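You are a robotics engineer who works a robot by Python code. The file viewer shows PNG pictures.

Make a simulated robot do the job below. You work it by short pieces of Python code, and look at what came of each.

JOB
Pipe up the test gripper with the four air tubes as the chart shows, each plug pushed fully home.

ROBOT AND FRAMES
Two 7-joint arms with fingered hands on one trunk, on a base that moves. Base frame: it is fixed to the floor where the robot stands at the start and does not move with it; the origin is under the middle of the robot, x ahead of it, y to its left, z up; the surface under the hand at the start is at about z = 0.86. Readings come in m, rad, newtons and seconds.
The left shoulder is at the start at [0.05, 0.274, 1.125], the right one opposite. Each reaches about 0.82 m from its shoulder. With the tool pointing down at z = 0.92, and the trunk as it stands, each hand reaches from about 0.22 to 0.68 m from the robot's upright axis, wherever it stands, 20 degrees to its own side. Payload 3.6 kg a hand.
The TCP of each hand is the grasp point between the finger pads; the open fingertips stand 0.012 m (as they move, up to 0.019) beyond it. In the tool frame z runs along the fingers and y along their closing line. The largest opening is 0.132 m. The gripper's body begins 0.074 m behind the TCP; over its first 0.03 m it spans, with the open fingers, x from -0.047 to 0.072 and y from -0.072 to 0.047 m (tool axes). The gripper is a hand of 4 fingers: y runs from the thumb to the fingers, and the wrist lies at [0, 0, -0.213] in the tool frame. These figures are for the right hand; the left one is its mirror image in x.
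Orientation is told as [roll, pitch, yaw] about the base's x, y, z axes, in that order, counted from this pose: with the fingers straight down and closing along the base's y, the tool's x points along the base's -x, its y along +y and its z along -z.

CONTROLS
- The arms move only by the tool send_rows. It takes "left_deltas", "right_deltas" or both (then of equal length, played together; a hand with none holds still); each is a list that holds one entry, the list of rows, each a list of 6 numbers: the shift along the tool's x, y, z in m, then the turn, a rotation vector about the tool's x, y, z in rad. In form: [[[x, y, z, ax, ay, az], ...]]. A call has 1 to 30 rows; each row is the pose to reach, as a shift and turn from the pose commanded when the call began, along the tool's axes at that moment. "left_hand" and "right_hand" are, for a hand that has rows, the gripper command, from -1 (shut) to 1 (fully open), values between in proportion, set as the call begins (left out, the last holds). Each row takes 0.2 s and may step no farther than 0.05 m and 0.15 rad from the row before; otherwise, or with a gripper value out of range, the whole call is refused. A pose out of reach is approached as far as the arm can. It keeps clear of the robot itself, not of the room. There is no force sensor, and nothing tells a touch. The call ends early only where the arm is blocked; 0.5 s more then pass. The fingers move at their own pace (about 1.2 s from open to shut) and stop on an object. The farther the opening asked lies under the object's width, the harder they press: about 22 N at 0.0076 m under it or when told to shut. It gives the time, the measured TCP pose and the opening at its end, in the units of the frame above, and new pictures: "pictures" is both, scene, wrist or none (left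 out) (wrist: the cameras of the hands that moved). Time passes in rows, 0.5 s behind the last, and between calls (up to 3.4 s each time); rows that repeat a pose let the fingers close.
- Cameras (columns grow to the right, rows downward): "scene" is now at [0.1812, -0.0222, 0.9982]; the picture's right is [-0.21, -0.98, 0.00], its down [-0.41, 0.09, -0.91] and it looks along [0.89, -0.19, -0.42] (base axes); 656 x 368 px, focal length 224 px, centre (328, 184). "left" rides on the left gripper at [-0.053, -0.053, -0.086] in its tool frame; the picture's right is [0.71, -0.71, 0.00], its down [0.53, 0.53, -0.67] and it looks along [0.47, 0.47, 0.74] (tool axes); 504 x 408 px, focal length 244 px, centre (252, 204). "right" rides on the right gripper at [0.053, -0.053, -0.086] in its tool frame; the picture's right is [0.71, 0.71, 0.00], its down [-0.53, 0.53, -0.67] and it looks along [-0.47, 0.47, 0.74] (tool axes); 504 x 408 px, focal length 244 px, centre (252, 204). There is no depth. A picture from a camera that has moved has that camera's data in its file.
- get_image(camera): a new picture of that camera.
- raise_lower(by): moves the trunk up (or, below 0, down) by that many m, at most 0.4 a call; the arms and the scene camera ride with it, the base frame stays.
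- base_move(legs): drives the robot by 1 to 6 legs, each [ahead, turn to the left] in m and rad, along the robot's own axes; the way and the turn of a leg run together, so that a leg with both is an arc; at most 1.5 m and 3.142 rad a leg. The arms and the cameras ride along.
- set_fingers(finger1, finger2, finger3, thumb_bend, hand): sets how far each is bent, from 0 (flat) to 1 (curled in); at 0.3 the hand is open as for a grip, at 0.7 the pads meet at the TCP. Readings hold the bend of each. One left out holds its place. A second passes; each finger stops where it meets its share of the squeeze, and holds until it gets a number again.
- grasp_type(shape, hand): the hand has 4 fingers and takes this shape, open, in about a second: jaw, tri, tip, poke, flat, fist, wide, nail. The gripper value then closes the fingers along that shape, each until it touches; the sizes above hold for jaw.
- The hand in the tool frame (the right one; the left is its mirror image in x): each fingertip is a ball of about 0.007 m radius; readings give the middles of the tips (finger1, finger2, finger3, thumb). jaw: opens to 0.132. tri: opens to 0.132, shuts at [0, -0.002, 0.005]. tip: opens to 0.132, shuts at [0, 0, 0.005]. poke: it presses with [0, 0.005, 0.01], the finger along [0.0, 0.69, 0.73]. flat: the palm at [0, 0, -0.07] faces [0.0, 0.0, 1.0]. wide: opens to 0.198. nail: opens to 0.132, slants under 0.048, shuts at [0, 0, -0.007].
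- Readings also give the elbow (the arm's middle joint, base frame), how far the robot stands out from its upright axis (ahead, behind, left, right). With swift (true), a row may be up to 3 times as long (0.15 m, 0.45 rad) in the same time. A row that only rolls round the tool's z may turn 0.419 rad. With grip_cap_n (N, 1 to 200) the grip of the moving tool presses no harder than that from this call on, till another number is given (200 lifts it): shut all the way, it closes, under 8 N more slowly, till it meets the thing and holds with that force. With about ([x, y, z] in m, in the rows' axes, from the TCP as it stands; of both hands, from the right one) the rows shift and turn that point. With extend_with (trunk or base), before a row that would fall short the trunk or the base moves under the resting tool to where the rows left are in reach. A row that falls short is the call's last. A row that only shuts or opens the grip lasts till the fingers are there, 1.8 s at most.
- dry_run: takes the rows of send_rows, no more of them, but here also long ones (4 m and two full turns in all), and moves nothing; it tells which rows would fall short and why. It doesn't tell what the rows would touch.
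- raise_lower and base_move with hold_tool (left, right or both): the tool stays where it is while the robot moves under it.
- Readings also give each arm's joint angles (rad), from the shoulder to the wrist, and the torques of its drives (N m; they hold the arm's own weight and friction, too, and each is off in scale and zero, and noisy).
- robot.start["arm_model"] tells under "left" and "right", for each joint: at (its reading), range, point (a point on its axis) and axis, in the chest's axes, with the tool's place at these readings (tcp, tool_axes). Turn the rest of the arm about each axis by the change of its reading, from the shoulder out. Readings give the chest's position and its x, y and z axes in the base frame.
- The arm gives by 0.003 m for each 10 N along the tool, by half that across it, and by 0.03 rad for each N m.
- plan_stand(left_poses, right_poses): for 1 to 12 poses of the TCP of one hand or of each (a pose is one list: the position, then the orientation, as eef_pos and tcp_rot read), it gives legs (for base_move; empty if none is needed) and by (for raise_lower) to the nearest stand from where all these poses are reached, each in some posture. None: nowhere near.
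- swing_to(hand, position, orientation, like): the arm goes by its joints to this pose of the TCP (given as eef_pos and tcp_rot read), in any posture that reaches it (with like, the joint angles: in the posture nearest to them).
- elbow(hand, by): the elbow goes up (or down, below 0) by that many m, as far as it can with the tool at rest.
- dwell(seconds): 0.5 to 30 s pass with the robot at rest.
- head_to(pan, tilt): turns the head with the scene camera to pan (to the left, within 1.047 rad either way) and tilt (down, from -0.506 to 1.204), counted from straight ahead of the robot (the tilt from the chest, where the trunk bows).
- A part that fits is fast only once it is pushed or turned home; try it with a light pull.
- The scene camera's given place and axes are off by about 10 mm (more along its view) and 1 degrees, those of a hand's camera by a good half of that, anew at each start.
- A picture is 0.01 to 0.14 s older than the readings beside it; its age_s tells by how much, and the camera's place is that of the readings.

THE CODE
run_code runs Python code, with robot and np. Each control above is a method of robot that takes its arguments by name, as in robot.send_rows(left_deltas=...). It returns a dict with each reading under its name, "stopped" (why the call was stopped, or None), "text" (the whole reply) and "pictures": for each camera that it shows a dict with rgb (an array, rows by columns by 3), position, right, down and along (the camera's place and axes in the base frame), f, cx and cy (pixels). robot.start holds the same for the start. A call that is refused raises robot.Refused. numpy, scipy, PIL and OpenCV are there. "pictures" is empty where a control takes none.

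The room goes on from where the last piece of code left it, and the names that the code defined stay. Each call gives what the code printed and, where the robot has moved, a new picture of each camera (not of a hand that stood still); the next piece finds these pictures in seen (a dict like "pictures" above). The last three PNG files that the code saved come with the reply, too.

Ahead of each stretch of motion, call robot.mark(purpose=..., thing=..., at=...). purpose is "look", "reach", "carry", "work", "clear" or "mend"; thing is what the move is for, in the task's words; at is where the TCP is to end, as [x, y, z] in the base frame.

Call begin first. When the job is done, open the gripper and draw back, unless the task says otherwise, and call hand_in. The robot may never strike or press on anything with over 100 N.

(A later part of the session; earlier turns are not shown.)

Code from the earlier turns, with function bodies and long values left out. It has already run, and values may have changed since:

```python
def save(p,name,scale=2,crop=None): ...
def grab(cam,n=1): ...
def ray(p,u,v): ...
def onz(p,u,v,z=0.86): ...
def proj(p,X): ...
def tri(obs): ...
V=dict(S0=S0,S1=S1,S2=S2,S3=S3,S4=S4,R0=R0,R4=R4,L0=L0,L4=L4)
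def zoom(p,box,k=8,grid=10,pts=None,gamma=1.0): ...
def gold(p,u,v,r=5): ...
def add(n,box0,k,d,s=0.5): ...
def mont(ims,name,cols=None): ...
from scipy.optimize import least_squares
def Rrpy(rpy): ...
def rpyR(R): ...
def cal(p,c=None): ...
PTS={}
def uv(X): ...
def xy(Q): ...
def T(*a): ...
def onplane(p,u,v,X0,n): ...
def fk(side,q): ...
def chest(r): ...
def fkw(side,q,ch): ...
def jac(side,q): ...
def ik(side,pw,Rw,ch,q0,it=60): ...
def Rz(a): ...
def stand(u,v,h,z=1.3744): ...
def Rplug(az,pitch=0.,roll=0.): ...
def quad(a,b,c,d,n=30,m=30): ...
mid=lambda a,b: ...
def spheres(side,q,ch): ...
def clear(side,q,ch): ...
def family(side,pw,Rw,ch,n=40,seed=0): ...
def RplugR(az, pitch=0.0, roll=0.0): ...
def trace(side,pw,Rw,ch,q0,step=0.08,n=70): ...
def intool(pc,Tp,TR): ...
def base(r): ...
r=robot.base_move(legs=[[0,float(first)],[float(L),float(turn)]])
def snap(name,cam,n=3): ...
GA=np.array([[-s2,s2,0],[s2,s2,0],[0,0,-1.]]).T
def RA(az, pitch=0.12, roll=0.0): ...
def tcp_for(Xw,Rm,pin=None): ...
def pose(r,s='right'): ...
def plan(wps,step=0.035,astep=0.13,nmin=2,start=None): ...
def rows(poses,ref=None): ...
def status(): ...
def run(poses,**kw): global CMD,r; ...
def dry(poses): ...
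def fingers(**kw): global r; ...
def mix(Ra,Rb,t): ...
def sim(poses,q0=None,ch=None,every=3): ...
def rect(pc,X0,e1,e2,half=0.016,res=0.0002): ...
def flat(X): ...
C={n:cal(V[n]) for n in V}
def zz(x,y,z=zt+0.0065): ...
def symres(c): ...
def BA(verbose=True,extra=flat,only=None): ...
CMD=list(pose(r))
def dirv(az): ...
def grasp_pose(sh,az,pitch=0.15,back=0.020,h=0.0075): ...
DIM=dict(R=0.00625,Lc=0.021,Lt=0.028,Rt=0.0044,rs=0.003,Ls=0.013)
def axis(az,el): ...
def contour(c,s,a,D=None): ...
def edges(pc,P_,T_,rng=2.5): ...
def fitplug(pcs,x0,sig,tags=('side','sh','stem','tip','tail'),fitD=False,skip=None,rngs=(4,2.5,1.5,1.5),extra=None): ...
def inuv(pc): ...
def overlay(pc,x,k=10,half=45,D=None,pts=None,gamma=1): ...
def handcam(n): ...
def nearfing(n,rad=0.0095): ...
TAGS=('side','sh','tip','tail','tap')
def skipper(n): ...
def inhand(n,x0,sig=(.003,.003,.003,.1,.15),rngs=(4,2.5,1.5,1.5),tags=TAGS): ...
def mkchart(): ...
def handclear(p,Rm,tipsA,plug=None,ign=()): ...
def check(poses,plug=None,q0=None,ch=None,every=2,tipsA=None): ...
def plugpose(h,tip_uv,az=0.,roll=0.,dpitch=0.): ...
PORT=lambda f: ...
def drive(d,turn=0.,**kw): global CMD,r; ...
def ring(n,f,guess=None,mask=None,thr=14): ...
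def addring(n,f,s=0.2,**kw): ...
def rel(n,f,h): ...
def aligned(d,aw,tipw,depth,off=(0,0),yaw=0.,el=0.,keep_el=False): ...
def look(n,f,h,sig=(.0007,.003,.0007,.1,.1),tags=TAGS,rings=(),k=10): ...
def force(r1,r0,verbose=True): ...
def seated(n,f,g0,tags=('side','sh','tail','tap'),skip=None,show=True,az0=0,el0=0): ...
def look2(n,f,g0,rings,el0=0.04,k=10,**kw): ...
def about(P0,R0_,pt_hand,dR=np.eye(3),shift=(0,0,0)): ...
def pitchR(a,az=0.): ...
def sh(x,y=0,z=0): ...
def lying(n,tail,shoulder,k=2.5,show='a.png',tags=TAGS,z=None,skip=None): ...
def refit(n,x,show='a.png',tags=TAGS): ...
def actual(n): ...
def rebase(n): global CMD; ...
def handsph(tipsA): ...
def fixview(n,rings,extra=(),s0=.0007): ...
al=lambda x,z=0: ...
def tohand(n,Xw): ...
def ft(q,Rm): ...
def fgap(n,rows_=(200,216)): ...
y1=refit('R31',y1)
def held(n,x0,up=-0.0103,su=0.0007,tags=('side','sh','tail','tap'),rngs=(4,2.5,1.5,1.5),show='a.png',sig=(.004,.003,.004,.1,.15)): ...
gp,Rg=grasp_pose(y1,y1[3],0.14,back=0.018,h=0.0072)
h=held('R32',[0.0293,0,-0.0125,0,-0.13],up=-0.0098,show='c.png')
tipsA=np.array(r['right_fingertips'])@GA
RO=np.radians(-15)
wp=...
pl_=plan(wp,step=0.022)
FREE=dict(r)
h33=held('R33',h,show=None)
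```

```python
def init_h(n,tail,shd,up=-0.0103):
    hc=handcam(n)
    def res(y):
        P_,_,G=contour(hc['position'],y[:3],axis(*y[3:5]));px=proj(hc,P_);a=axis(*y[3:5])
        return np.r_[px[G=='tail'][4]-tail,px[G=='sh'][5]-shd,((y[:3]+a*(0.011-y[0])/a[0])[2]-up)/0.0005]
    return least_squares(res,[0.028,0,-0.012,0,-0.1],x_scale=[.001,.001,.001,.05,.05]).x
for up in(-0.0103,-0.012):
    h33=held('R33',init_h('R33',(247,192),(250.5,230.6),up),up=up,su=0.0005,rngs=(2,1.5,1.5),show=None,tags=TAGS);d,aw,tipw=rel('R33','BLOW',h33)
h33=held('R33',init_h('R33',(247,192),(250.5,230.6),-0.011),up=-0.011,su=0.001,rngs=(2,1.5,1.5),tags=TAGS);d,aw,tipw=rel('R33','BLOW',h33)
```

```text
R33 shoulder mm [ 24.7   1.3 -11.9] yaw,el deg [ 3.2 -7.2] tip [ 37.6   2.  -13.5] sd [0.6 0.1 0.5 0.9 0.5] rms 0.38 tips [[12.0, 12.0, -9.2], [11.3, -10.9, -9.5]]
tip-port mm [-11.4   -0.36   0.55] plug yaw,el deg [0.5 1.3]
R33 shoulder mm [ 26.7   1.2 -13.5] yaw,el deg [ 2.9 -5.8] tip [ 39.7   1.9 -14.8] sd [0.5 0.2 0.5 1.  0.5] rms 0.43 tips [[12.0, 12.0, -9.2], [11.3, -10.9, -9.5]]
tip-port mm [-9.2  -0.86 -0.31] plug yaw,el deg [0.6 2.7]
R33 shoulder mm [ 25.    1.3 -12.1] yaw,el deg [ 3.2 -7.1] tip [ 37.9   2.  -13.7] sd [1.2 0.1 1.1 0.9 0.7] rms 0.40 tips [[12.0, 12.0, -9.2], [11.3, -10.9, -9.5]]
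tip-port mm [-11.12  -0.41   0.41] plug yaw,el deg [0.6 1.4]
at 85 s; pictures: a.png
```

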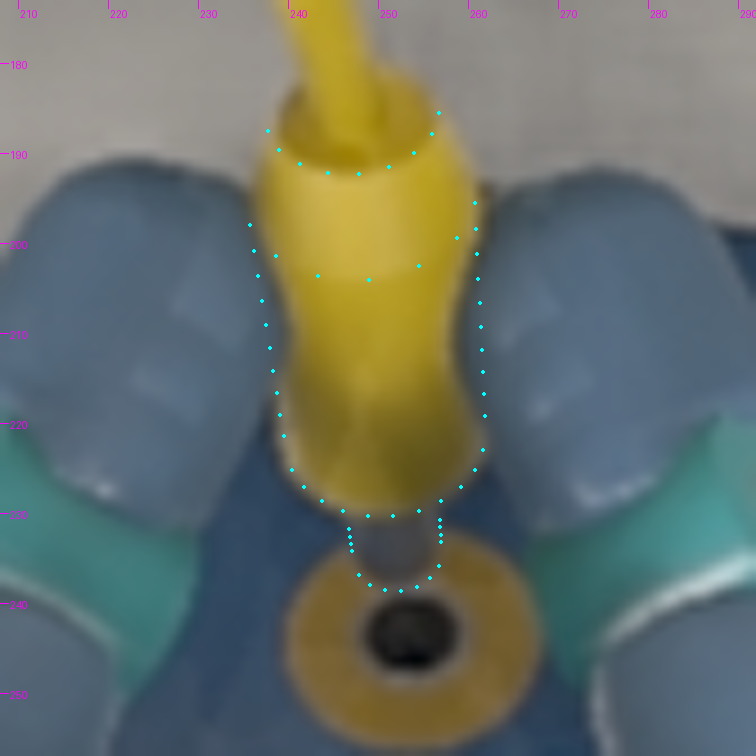

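```python
h33=held('R33',init_h('R33',(247,192),(250.5,230.6),-0.0112),up=-0.0112,su=0.0003,rngs=(2,1.5,1.5),tags=TAGS,show=None);d,aw,tipw=rel('R33','BLOW',h33)
BASE=[CMD[0].copy(),CMD[1].copy()];HH=h33;tipsA=np.array(r['right_fingertips'])@GA
al=lambda x,y=0,z=0:aligned(d,aw,tipw,x,off=(y,z),el=0.0)
print(handclear(*al(0.006),tipsA))
robot.mark(purpose="work",thing="yellow plug into JET BLOW",at=al(0.013)[0].tolist())
run([al(x) for x in(-0.007,-0.004,-0.0015,0.0005,0.0025)]);force(r,FREE)
def peek(n,f,g0,rings,el0=0.03,**kw):
    snap(n,'right',5);C[n]=cal(V[n])
    if rings: fixview(n,rings)
    x=seated(n,f,g0,el0=el0,**kw);overlay(inuv(C[n]),x,10,45,pts=proj(C[n],[PTS[f]]),gamma=.7).save('a.png');return x
x=peek('R34','BLOW',0.0105,[('BLOW',lambda a:0<a<150)])
```

```text
R33 shoulder mm [ 25.9   1.3 -12.9] yaw,el deg [ 3.2 -6.7] tip [ 38.7   2.  -14.4] sd [0.4 0.2 0.3 0.9 0.4] rms 0.40 tips [[12.0, 12.0, -9.2], [11.3, -10.9, -9.5]]
tip-port mm [-10.16  -0.6   -0.07] plug yaw,el deg [0.7 1.8]
[(6.5, 'jet', 'f1'), (7.5, 'noz', 'palm'), (22.9, 'stalk', 'palm')]
t 86.1 stopped None tcp [0.7004 0.1479 0.9133] err mm [-2.8  0.4 -0.6] rot [-0.0011  0.0074 -0.0008]
  q [ 0.403  1.649 -1.546  1.789  1.304 -0.707  1.211] elbow [0.691  0.0872 1.3855] chest z 1.378 chart/wall clr [ 0.202 23.     0.139]
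  tau [4.49, 14.88, 2.95, -2.69, -0.74, -0.52, 0.04] bend [0.07, 0.62, 0.63, 0.24]
force by the hand (u,v,z) N [5.4 0.3 0. ] resid [ 0.18 -0.43  0.3  -0.74  0.06 -0.01 -0.01]
R34 BLOW px [250.03 235.75] R 9.03 mad 0.03 n 29 off mm [-0.   -0.99 -1.18]
view shift [ 0.61  1.05 -0.12 -0.32  0.18 -0.03]
R34 BLOW gap mm 6.0 yaw,el [4.3 5.9] sd [0.8 0.3 0.3 2.5 1.5] rms 0.34 fingertips on plug (axial,lat,up) [[-20.5, 13.7, 0.9], [-24.3, -6.1, 7.8]]
at 86 s; pictures: scene, right, a.png
```

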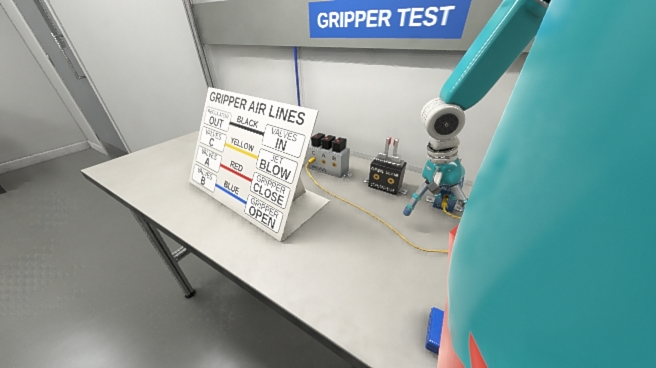

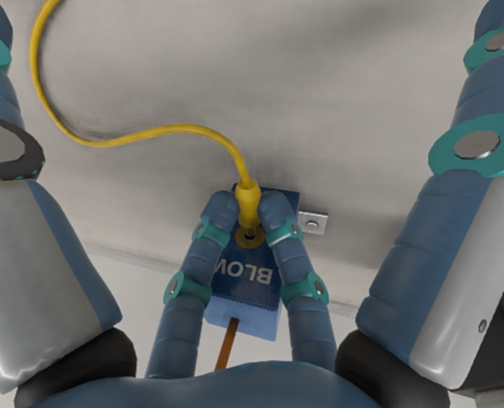

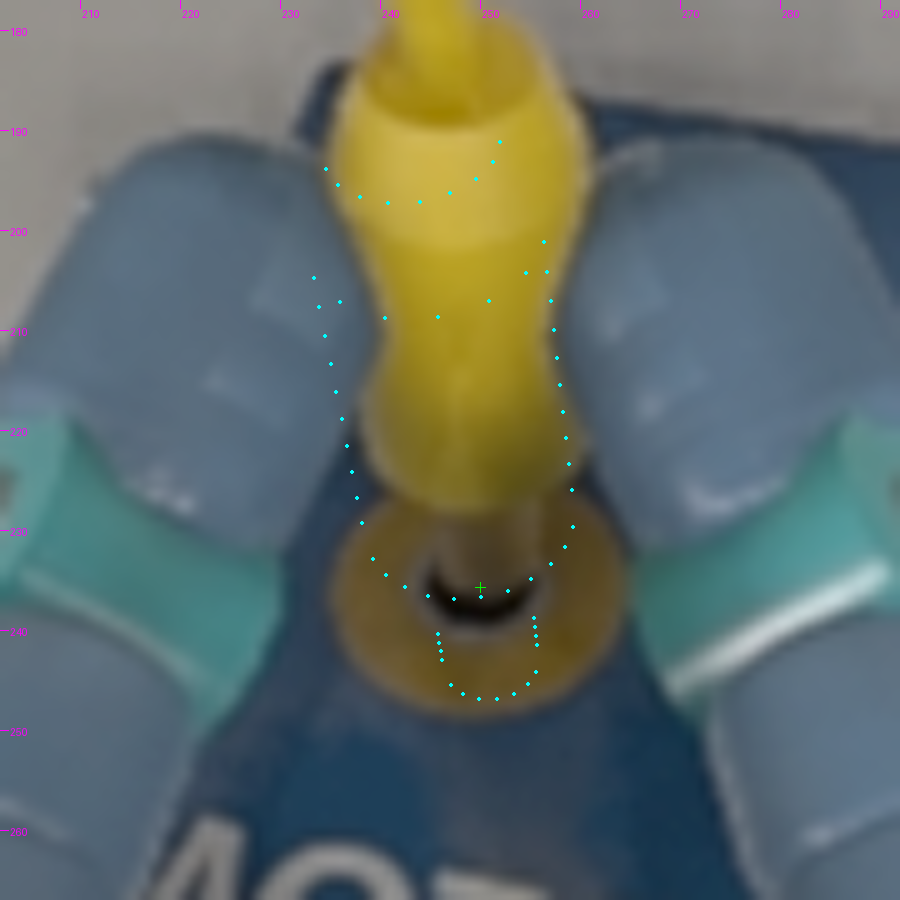

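```python
def touchfit(n,f,x0h,depth=0.0):
    X,a=tohand(n,PTS[f])
    def ex(y): return [((y[:3]+DIM['Ls']*axis(*y[3:5])-X)@a-depth)/0.0002]
    o=fitplug([handcam(n)],x0h,np.array([.006,.003,.006,.1,.15]),tags=TAGS,skip=skipper(n),rngs=(2,1.5,1.5),extra=ex);x=o[0];ax=axis(*x[3:])
    print(n,'shoulder',np.round(x[:3]*1e3,1),'yaw,el',np.round(np.degrees(x[3:]),1),'axis up at pinch %.1f'%((x[:3]+ax*(0.011-x[0])/ax[0])[2]*1e3),'rms %.2f'%o[3],'tips',np.round(np.array(V[n]['r']['right_fingertips'])[1:3]@GA*1e3,1).tolist());return x
h34=touchfit('R34','BLOW',init_h('R34',(246.5,189.5),(249.3,228),-0.013))
d,aw,tipw=rel('R34','BLOW',h34)
overlay(handcam('R34'),h34,12,40,pts=proj(C['R34'],[PTS['BLOW']]),gamma=.7).save('a.png')
```

```text
R34 shoulder [ 26.5   0.7 -14.9] yaw,el [ 2.4 -5.9] axis up at pinch -13.3 rms 0.28 tips [[11.9, 11.0, -10.0], [10.1, -10.1, -8.6]]
tip-port mm [-0.01 -0.06 -2.05] plug yaw,el deg [-0.4  0.6]
at 86 s; pictures: a.png
```

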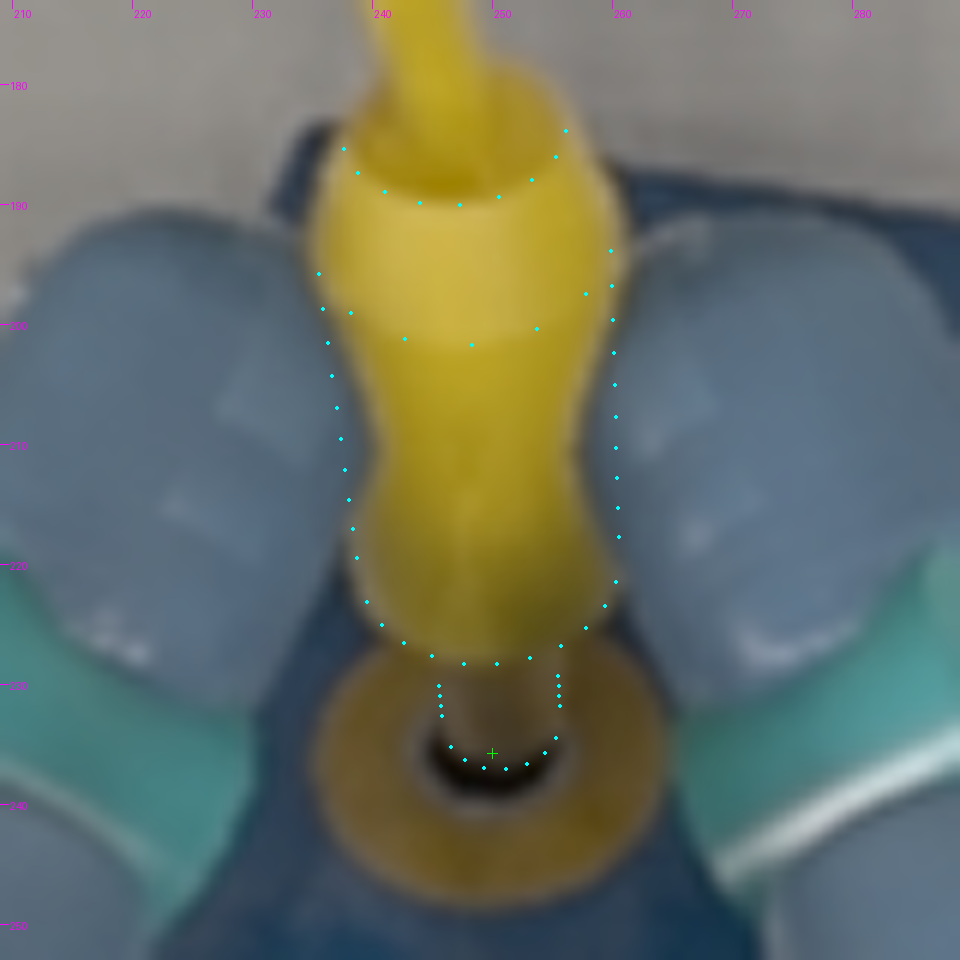

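```python
B0=[CMD[0].copy(),CMD[1].copy()]
run([sh(-0.0042,0,0.0003),sh(-0.0045,0.0002,0.0022),sh(-0.0035,0.0002,0.0022),sh(-0.0015,0.0002,0.0021),sh(0.0005,0.0002,0.0021)]);force(r,FREE)
snap('R35','right',5);C['R35']=cal(V['R35']);fixview('R35',[('BLOW',lambda a:0<a<150)])
zoom(V['R35'],(210,170,290,255),11,pts=proj(C['R35'],[PTS['BLOW']]),gamma=.7).save('a.png')
h35=held('R35',h34,up=-0.0133,su=0.0005,rngs=(3,2,1.5),show=None);rel('R35','BLOW',h35)
```

```text
t 87.3 stopped None tcp [0.7007 0.147  0.9154] err mm [-3.  -0.7 -0.6] rot [-0.0006  0.004  -0.001 ]
  q [ 0.401  1.656 -1.545  1.798  1.302 -0.709  1.213] elbow [0.6904 0.088  1.3885] chest z 1.378 chart/wall clr [ 0.203 23.     0.139]
  tau [4.2, 13.83, 2.9, -2.59, -0.55, -0.23, 0.0] bend [0.07, 0.63, 0.62, 0.24]
force by the hand (u,v,z) N [ 4.5  0.3 -2.7] resid [ 0.13 -0.15  0.37 -1.16  0.1   0.   -0.03]
R35 BLOW px [252.69 232.55] R 8.93 mad 0.03 n 24 off mm [-0.   -0.19  0.26]
view shift [ 0.23 -0.16  0.02  0.05  0.07 -0.01]
R35 shoulder mm [ 26.1   1.1 -15.1] yaw,el deg [-2.9 -6.6] tip [ 39.    0.4 -16.6] sd [0.6 0.2 0.5 1.7 1.1] rms 0.24 tips [[10.1, 10.5, -10.5], [12.0, -10.8, -10.0]]
tip-port mm [-0.1  -1.92  0.3 ] plug yaw,el deg [-5.7  1.3]
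at 87 s; pictures: scene, a.png
```

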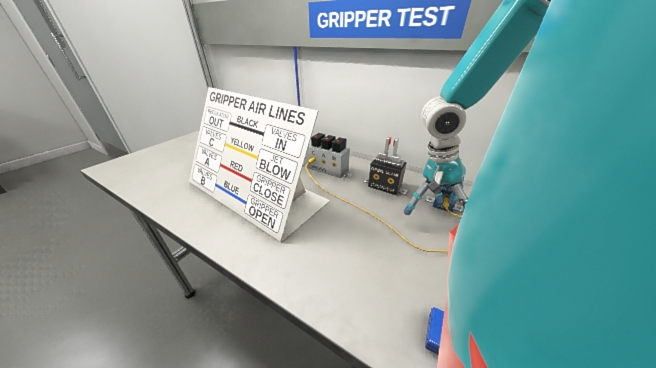

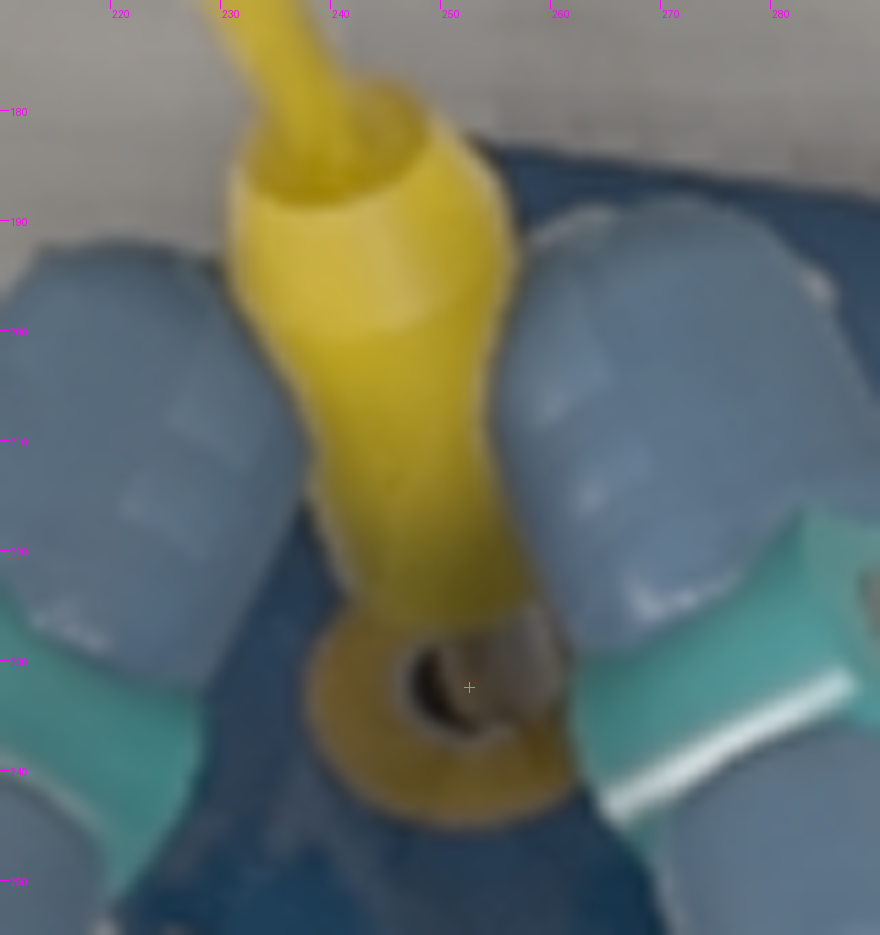

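```python
run([sh(-0.004,0,0.002),sh(-0.008,0,0.002)]);force(r,FREE)
snap('R36','right',5);C['R36']=cal(V['R36']);fixview('R36',[('BLOW',lambda a:not 190<a<330)])
zoom(V['R36'],(210,170,290,255),11,pts=proj(C['R36'],[PTS['BLOW']]),gamma=.7).save('a.png');print(np.array(r['right_fingertips'])@GA)
```

```text
t 88.2 stopped None tcp [0.6942 0.1475 0.916 ] err mm [-1.  -0.   0.1] rot [-0.0014  0.0019 -0.0008]
  q [ 0.401  1.655 -1.541  1.819  1.272 -0.719  1.251] elbow [0.6904 0.088  1.3885] chest z 1.3788 chart/wall clr [ 0.2   23.     0.141]
  tau [3.94, 12.59, 3.02, -0.04, -0.06, -0.17, 0.09] bend [0.07, 0.63, 0.62, 0.24]
force by the hand (u,v,z) N [ 0.3 -0.1 -0.1] resid [-0.24 -0.34  0.36 -0.43  0.03 -0.01  0.02]
R36 BLOW px [252.28 237.61] R 8.98 mad 0.04 n 37 off mm [ 0.   -1.35  0.02]
view shift [ 1.22  0.22 -0.02 -0.07  0.38 -0.05]
[[-0.068   0.0674  0.0087]
 [ 0.0101  0.0105 -0.0105]
 [ 0.012  -0.0122 -0.0111]
 [-0.0675 -0.0674  0.0087]]
at 88 s; pictures: scene, right, a.png
```

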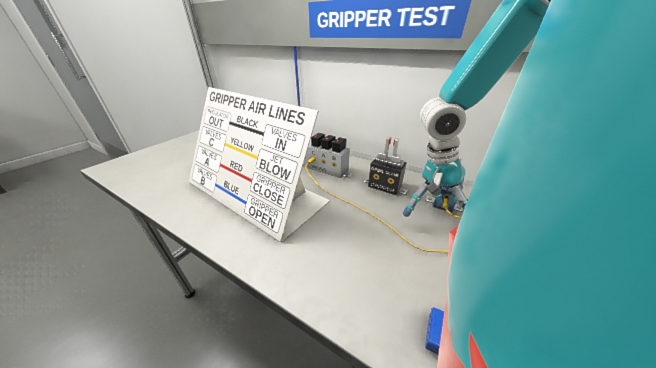

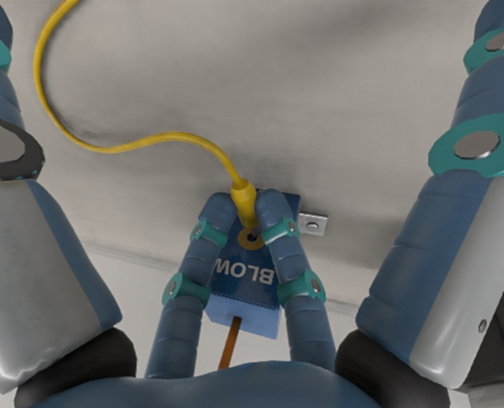

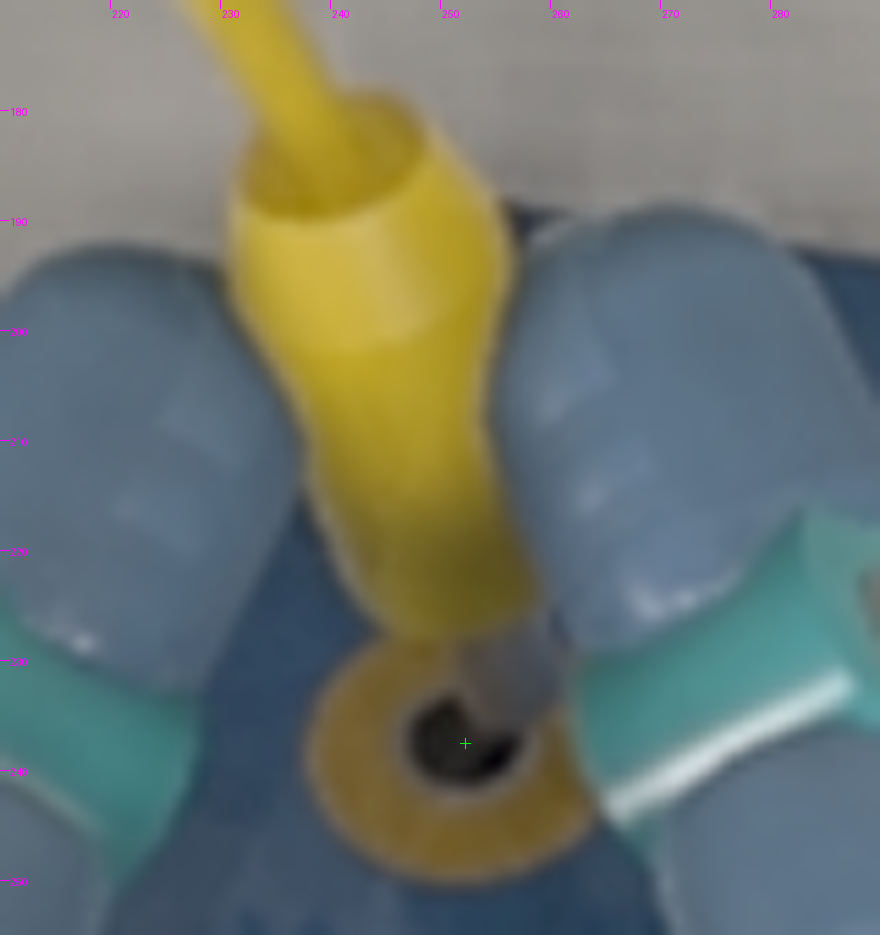

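```python
def init_h(n,tail,shd,up=-0.013):
    hc=handcam(n)
    def res(y):
        P_,_,G=contour(hc['position'],y[:3],axis(*y[3:5]));px=proj(hc,P_);a=axis(*y[3:5])
        return np.r_[px[G=='tail'][4]-tail,px[G=='sh'][5]-shd,((y[:3]+a*(0.011-y[0])/a[0])[2]-up)/0.0005]
    return least_squares(res,[0.028,0,-0.012,0,-0.1],x_scale=[.001,.001,.001,.05,.05]).x
h35=touchfit('R35','BLOW',init_h('R35',(241,188.2),(252.3,226.8),-0.0135));rel('R35','BLOW',h35)
a_=axis(*h35[3:]);up35=(h35[:3]+a_*(0.011-h35[0])/a_[0])[2]
h36=held('R36',init_h('R36',(241,189.4),(252,228),up35),up=up35,su=0.0003,rngs=(2,1.5,1.5),tags=TAGS,show=None);d,aw,tipw=rel('R36','BLOW',h36)
mont([overlay(handcam(n),hh,9,40,pts=proj(C[n],[PTS['BLOW']]),gamma=.7) for n,hh in(('R35',h35),('R36',h36))],'a.png')
```

```text
R35 shoulder [ 26.2   1.4 -15. ] yaw,el [ 9.4 -4.1] axis up at pinch -13.9 rms 0.23 tips [[10.1, 10.5, -10.5], [12.0, -10.8, -10.0]]
tip-port mm [-0.01  1.19  0.09] plug yaw,el deg [6.8 0.5]
R36 shoulder mm [ 26.7   1.8 -15.3] yaw,el deg [11.5 -5.2] tip [ 39.3   4.4 -16.5] sd [0.3 0.1 0.3 0.7 0.4] rms 0.21 tips [[10.1, 10.5, -10.5], [12.0, -12.2, -11.1]]
tip-port mm [-4.77  2.38 -0.9 ] plug yaw,el deg [ 8.6 -0.9]
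at 88 s; pictures: a.png
```

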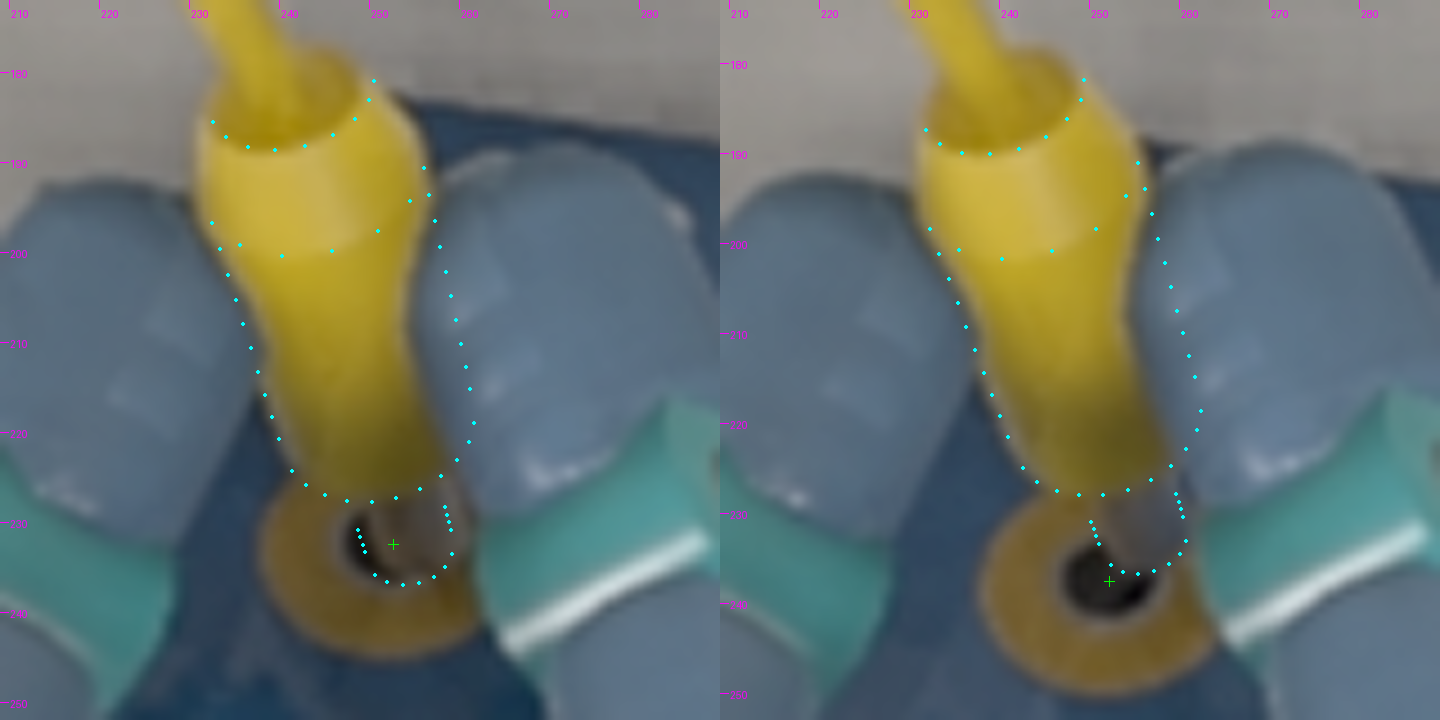

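```python
TS=('side','sh','stem','tip','tail','tap')
h36=held('R36',h36+[0,0.0002,0,0.015,0],up=up35,su=0.0003,rngs=(1.5,1.5,1.2),tags=TS,show=None);d,aw,tipw=rel('R36','BLOW',h36)
BASE=[CMD[0].copy(),CMD[1].copy()];HH=h36;tipsA=np.array(r['right_fingertips'])@GA
al=lambda x,y=0,z=0:aligned(d,aw,tipw,x,off=(y,z),el=0.0,yaw=0.0)
print(handclear(*al(0.005),tipsA))
pl_=plan([al(-0.0035)],astep=0.07)+[al(-0.002)];run(pl_);force(r,FREE)
def measure(n,f,h,up,rings,su=0.0003,tags=TS,rngs=(2.5,1.5,1.2),extra=()):
    global BASE,HH,d,aw,tipw
    snap(n,'right',5);C[n]=cal(V[n]);fixview(n,rings,extra)
    HH=held(n,h,up=up,su=su,rngs=rngs,tags=tags,show=None);d,aw,tipw=rel(n,f,HH);BASE=[CMD[0].copy(),CMD[1].copy()]
    overlay(handcam(n),HH,12,40,pts=proj(C[n],[PTS[f]]),gamma=.7).save('a.png');return HH
h37=measure('R37','BLOW',h36,up35,[('BLOW',lambda a:-30<a<180)])
```

```text
R36 shoulder mm [ 26.7   1.9 -15.3] yaw,el deg [12.1 -5.1] tip [ 39.3   4.7 -16.5] sd [0.3 0.1 0.3 0.6 0.4] rms 0.24 tips [[10.1, 10.5, -10.5], [12.0, -12.2, -11.1]]
tip-port mm [-4.76  2.63 -0.96] plug yaw,el deg [ 9.2 -1. ]
[(5.6, 'jet', 'k1'), (8.6, 'noz', 'palm'), (24.4, 'stalk', 'palm')]
t 89.2 stopped None tcp [0.6979 0.1527 0.9172] err mm [-0.5  1.2  1.1] rot [-0.0026 -0.0006  0.0002]
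  q [ 0.401  1.649 -1.524  1.785  1.353 -0.737  1.332] elbow [0.6921 0.0875 1.3863] chest z 1.3788 chart/wall clr [ 0.197 23.     0.139]
  tau [5.32, 12.37, 3.11, -0.51, 0.12, -0.29, -0.01] bend [0.07, 0.63, 0.62, 0.24]
force by the hand (u,v,z) N [-0.7  0.   2.4] resid [ 0.84 -0.87  0.22 -1.27  0.1  -0.03 -0.1 ]
R37 BLOW px [258.37 233.75] R 9.02 mad 0.03 n 26 off mm [-0.   -0.2   0.44]
view shift [ 0.28 -0.32  0.03  0.1   0.09 -0.01]
R37 shoulder mm [ 26.9   2.3 -15. ] yaw,el deg [13.6 -3.9] tip [ 39.5   5.4 -15.9] sd [0.3 0.1 0.3 0.6 0.4] rms 0.35 tips [[10.1, 10.5, -10.5], [12.0, -12.2, -11.1]]
tip-port mm [-1.65  0.16  1.16] plug yaw,el deg [1.8 0.9]
at 89 s; pictures: scene, right, a.png
```

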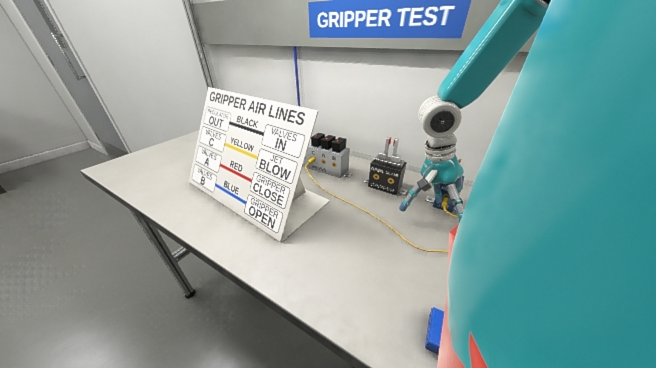

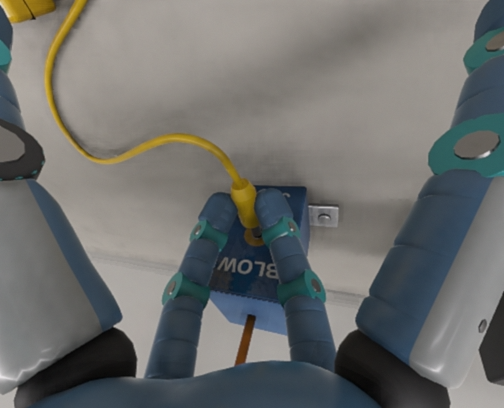

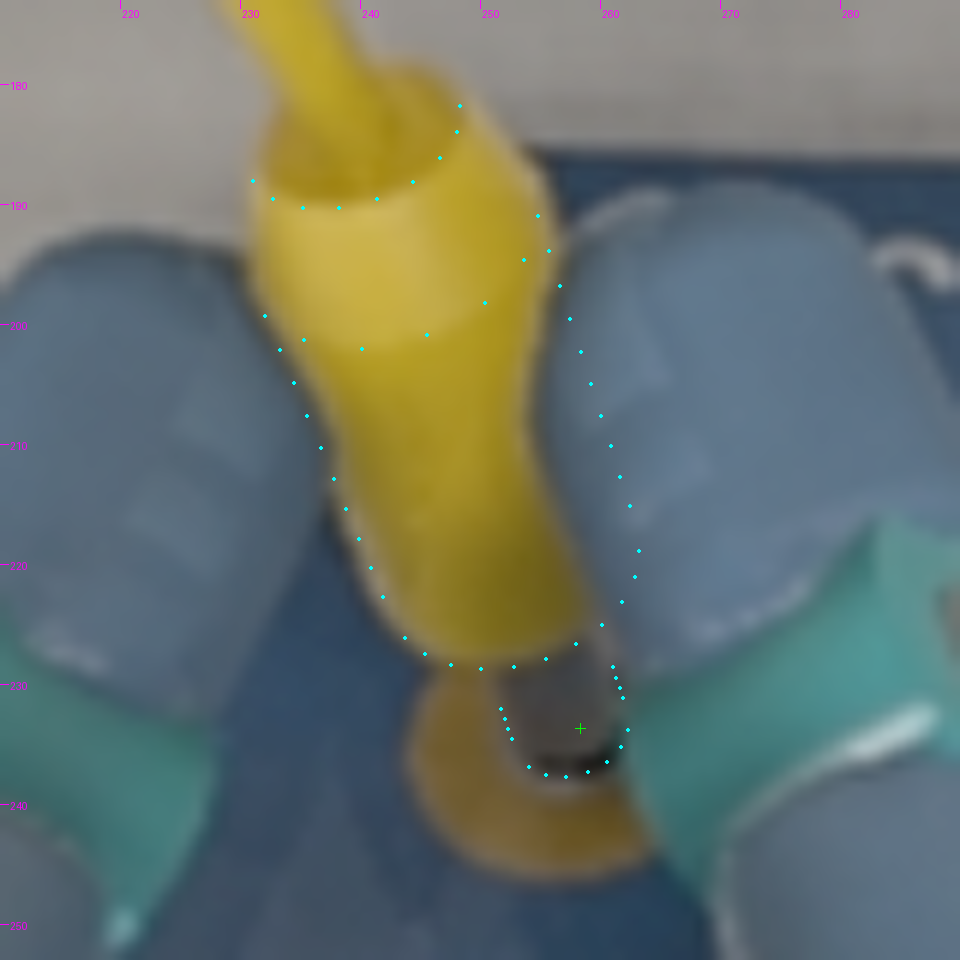

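```python
d=np.array([-0.00165,-0.0001,0.0005])
al=lambda x,y=0,z=0:aligned(d,aw,tipw,x,off=(y,z),yaw=np.radians(1.0),keep_el=True)
run([al(-0.001),al(0.0005),al(0.002)]);force(r,FREE)
def shot(n,f,rings,extra=()):
    snap(n,'right',5);C[n]=cal(V[n]);fixview(n,rings,extra);c=proj(C[n],PTS[f])
    zoom(V[n],(c[0]-42,c[1]-62,c[0]+42,c[1]+22),11,pts=[c],gamma=.7).save('a.png')
shot('R38','BLOW',[('BLOW',lambda a:-30<a<180)])
```

```text
t 90.1 stopped None tcp [0.7014 0.1526 0.9156] err mm [-0.7  0.5 -0. ] rot [-0.002   0.0022  0.0027]
  q [ 0.401  1.646 -1.522  1.765  1.379 -0.735  1.312] elbow [0.6924 0.0886 1.3856] chest z 1.3788 chart/wall clr [ 0.198 23.     0.137]
  tau [4.4, 13.36, 3.13, -0.33, 0.06, -0.15, 0.01] bend [0.07, 0.63, 0.62, 0.24]
force by the hand (u,v,z) N [-0.4  0.3  1.4] resid [-0.12  0.31  0.19 -0.98  0.09  0.01 -0.07]
R38 BLOW px [256.2  231.38] R 9.00 mad 0.04 n 26 off mm [-0.   -1.73 -0.58]
view shift [ 1.41  0.56 -0.07 -0.17  0.42 -0.04]
at 90 s; pictures: scene, right, a.png
```

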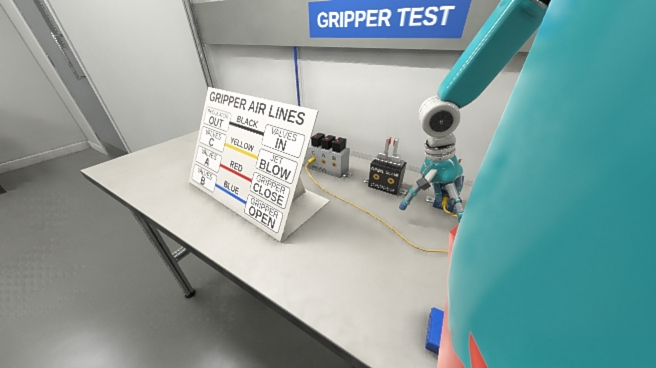

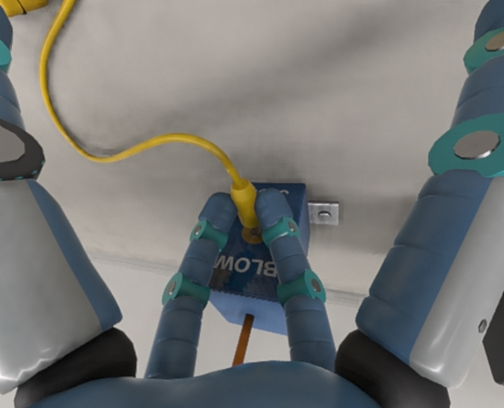

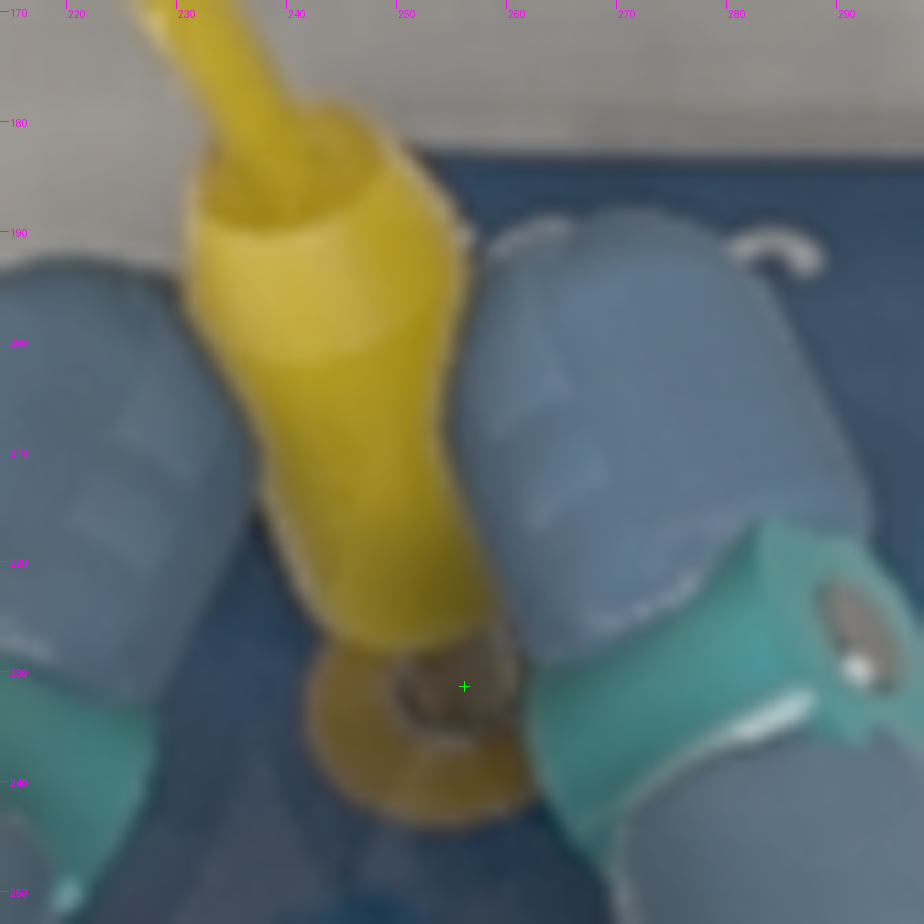

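```python
run([al(0.004),al(0.0058),al(0.0072)]);force(r,FREE)
shot('R39','BLOW',[('BLOW',lambda a:-30<a<180)])
def seat_from_hand(n,f,h,show=True):
    pc=inuv(C[n]);hc=handcam(n);Rc=np.stack([pc[k] for k in('right','down','along')],1);Rh=np.stack([hc[k] for k in('right','down','along')],1);M=Rc@Rh.T
    s_=pc['position']+M@(h[:3]-hc['position']);a=M@axis(*h[3:])
    x=seated(n,f,PORT(f)[0]-s_[0],az0=np.arctan2(a[1],a[0]),el0=np.arcsin(a[2]))
    if show: overlay(pc,x,10,45,pts=proj(C[n],[PTS[f]]),gamma=.7).save('b.png')
    return x
x=seat_from_hand('R39','BLOW',h37)
```

```text
t 91.2 stopped None tcp [0.7033 0.1529 0.9163] err mm [-4.   0.8  0.7] rot [0.0002 0.0025 0.001 ]
  q [ 0.4    1.646 -1.52   1.751  1.398 -0.731  1.292] elbow [0.6924 0.0886 1.3856] chest z 1.3788 chart/wall clr [ 0.199 23.     0.136]
  tau [4.69, 13.57, 3.29, -2.27, -0.59, -0.38, 0.07] bend [0.07, 0.63, 0.62, 0.24]
force by the hand (u,v,z) N [3.8 0.3 0.8] resid [ 0.25 -1.23  0.5  -1.04  0.06 -0.03  0.03]
R39 BLOW px [254.78 228.3 ] R 9.01 mad 0.07 n 26 off mm [ 0.   -1.28  0.55]
view shift [ 1.27 -0.33  0.02  0.1   0.38 -0.04]
R39 BLOW gap mm 10.0 yaw,el [-2.4 -0.9] sd [0.9 0.3 0.5 0.9 1. ] rms 0.21 fingertips on plug (axial,lat,up) [[-15.2, 11.8, 0.5], [-16.3, -9.1, 5.8]]
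at 91 s; pictures: scene, right, a.png, b.png
```

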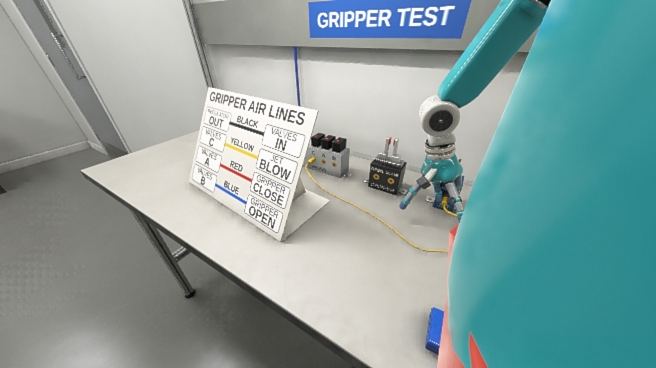

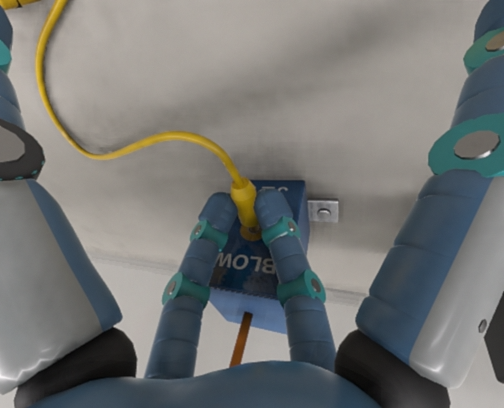

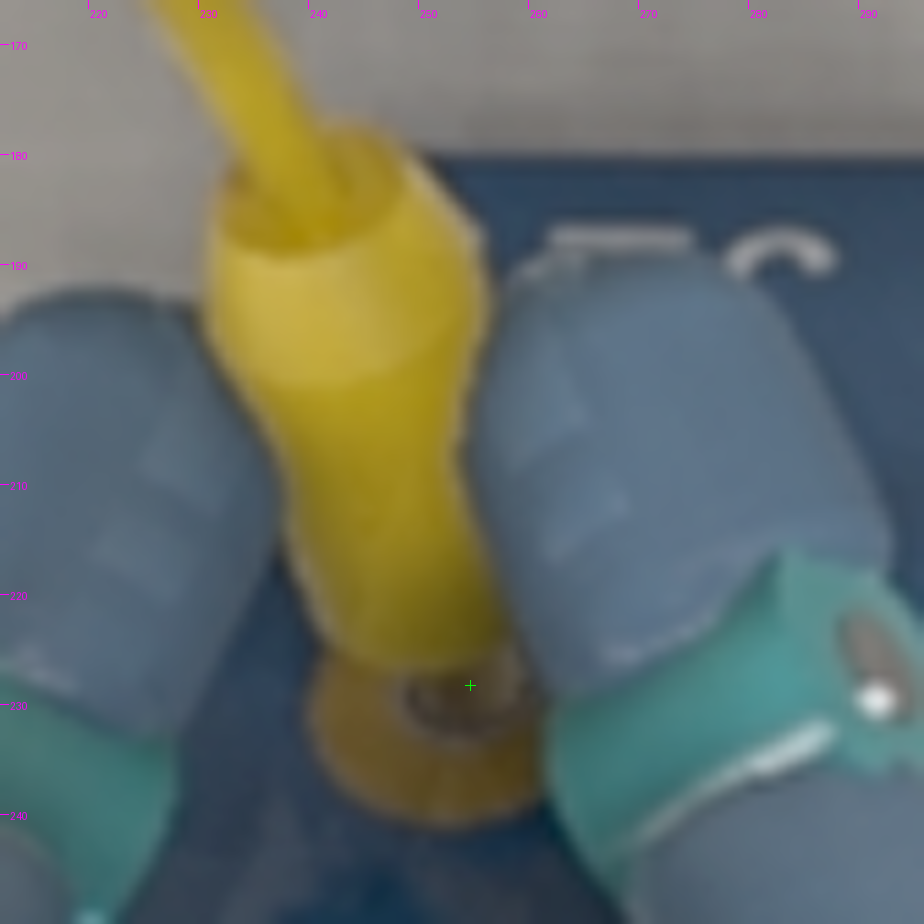

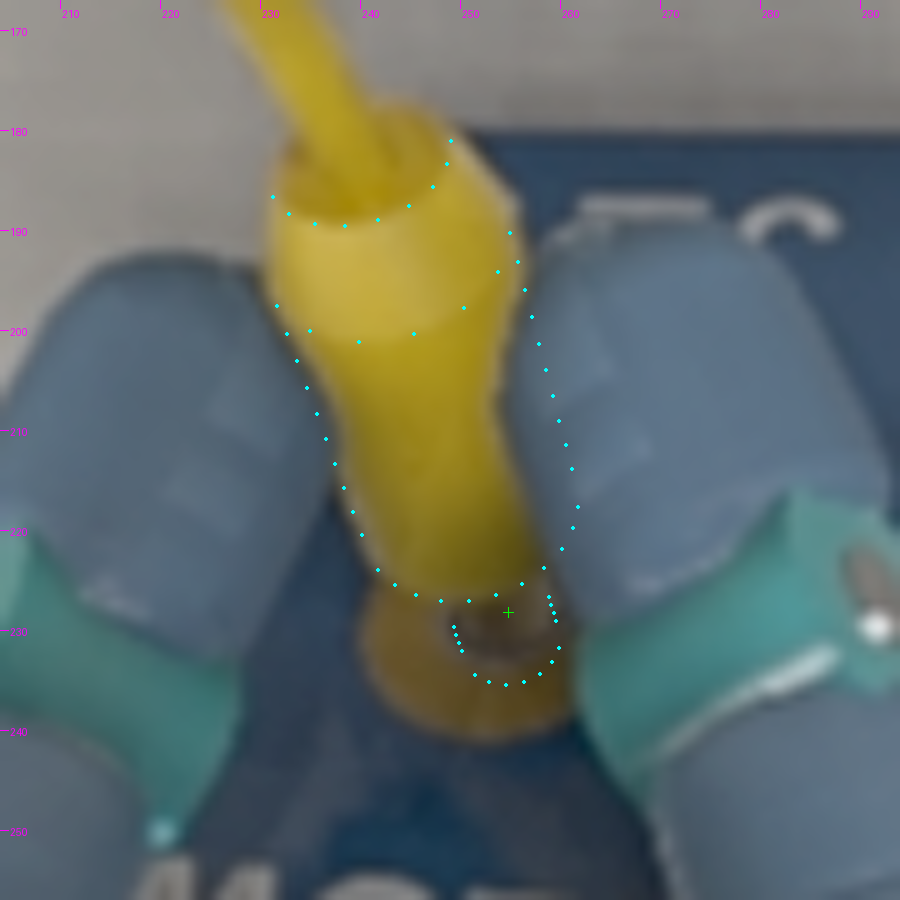

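```python
run([al(0.0086),al(0.010)]);force(r,FREE)
shot('R40','BLOW',[('BLOW',lambda a:-30<a<180)]);x=seat_from_hand('R40','BLOW',h37)
```

```text
t 91.9 stopped None tcp [0.7069 0.1527 0.9153] err mm [-3.3  0.5 -0.3] rot [0.0002 0.0025 0.001 ]
  q [ 0.398  1.644 -1.518  1.742  1.408 -0.73   1.276] elbow [0.6924 0.0886 1.3856] chest z 1.378 chart/wall clr [ 0.198 23.     0.136]
  tau [4.19, 15.0, 2.69, -3.26, -0.82, -0.4, 0.01] bend [0.07, 0.64, 0.62, 0.24]
force by the hand (u,v,z) N [ 5.9 -0.  -0.9] resid [ 0.15 -0.24  0.26 -1.18  0.09  0.   -0.01]
R40 BLOW px [253.38 226.77] R 8.98 mad 0.04 n 27 off mm [-0.   -0.92 -0.17]
view shift [ 0.77  0.19 -0.01 -0.06  0.23 -0.02]
R40 BLOW gap mm 9.1 yaw,el [-3.2 -0.5] sd [0.7 0.3 0.4 0.8 0.9] rms 0.24 fingertips on plug (axial,lat,up) [[-14.1, 11.8, 0.3], [-14.9, -9.2, 5.6]]
at 92 s; pictures: scene, a.png, b.png
```

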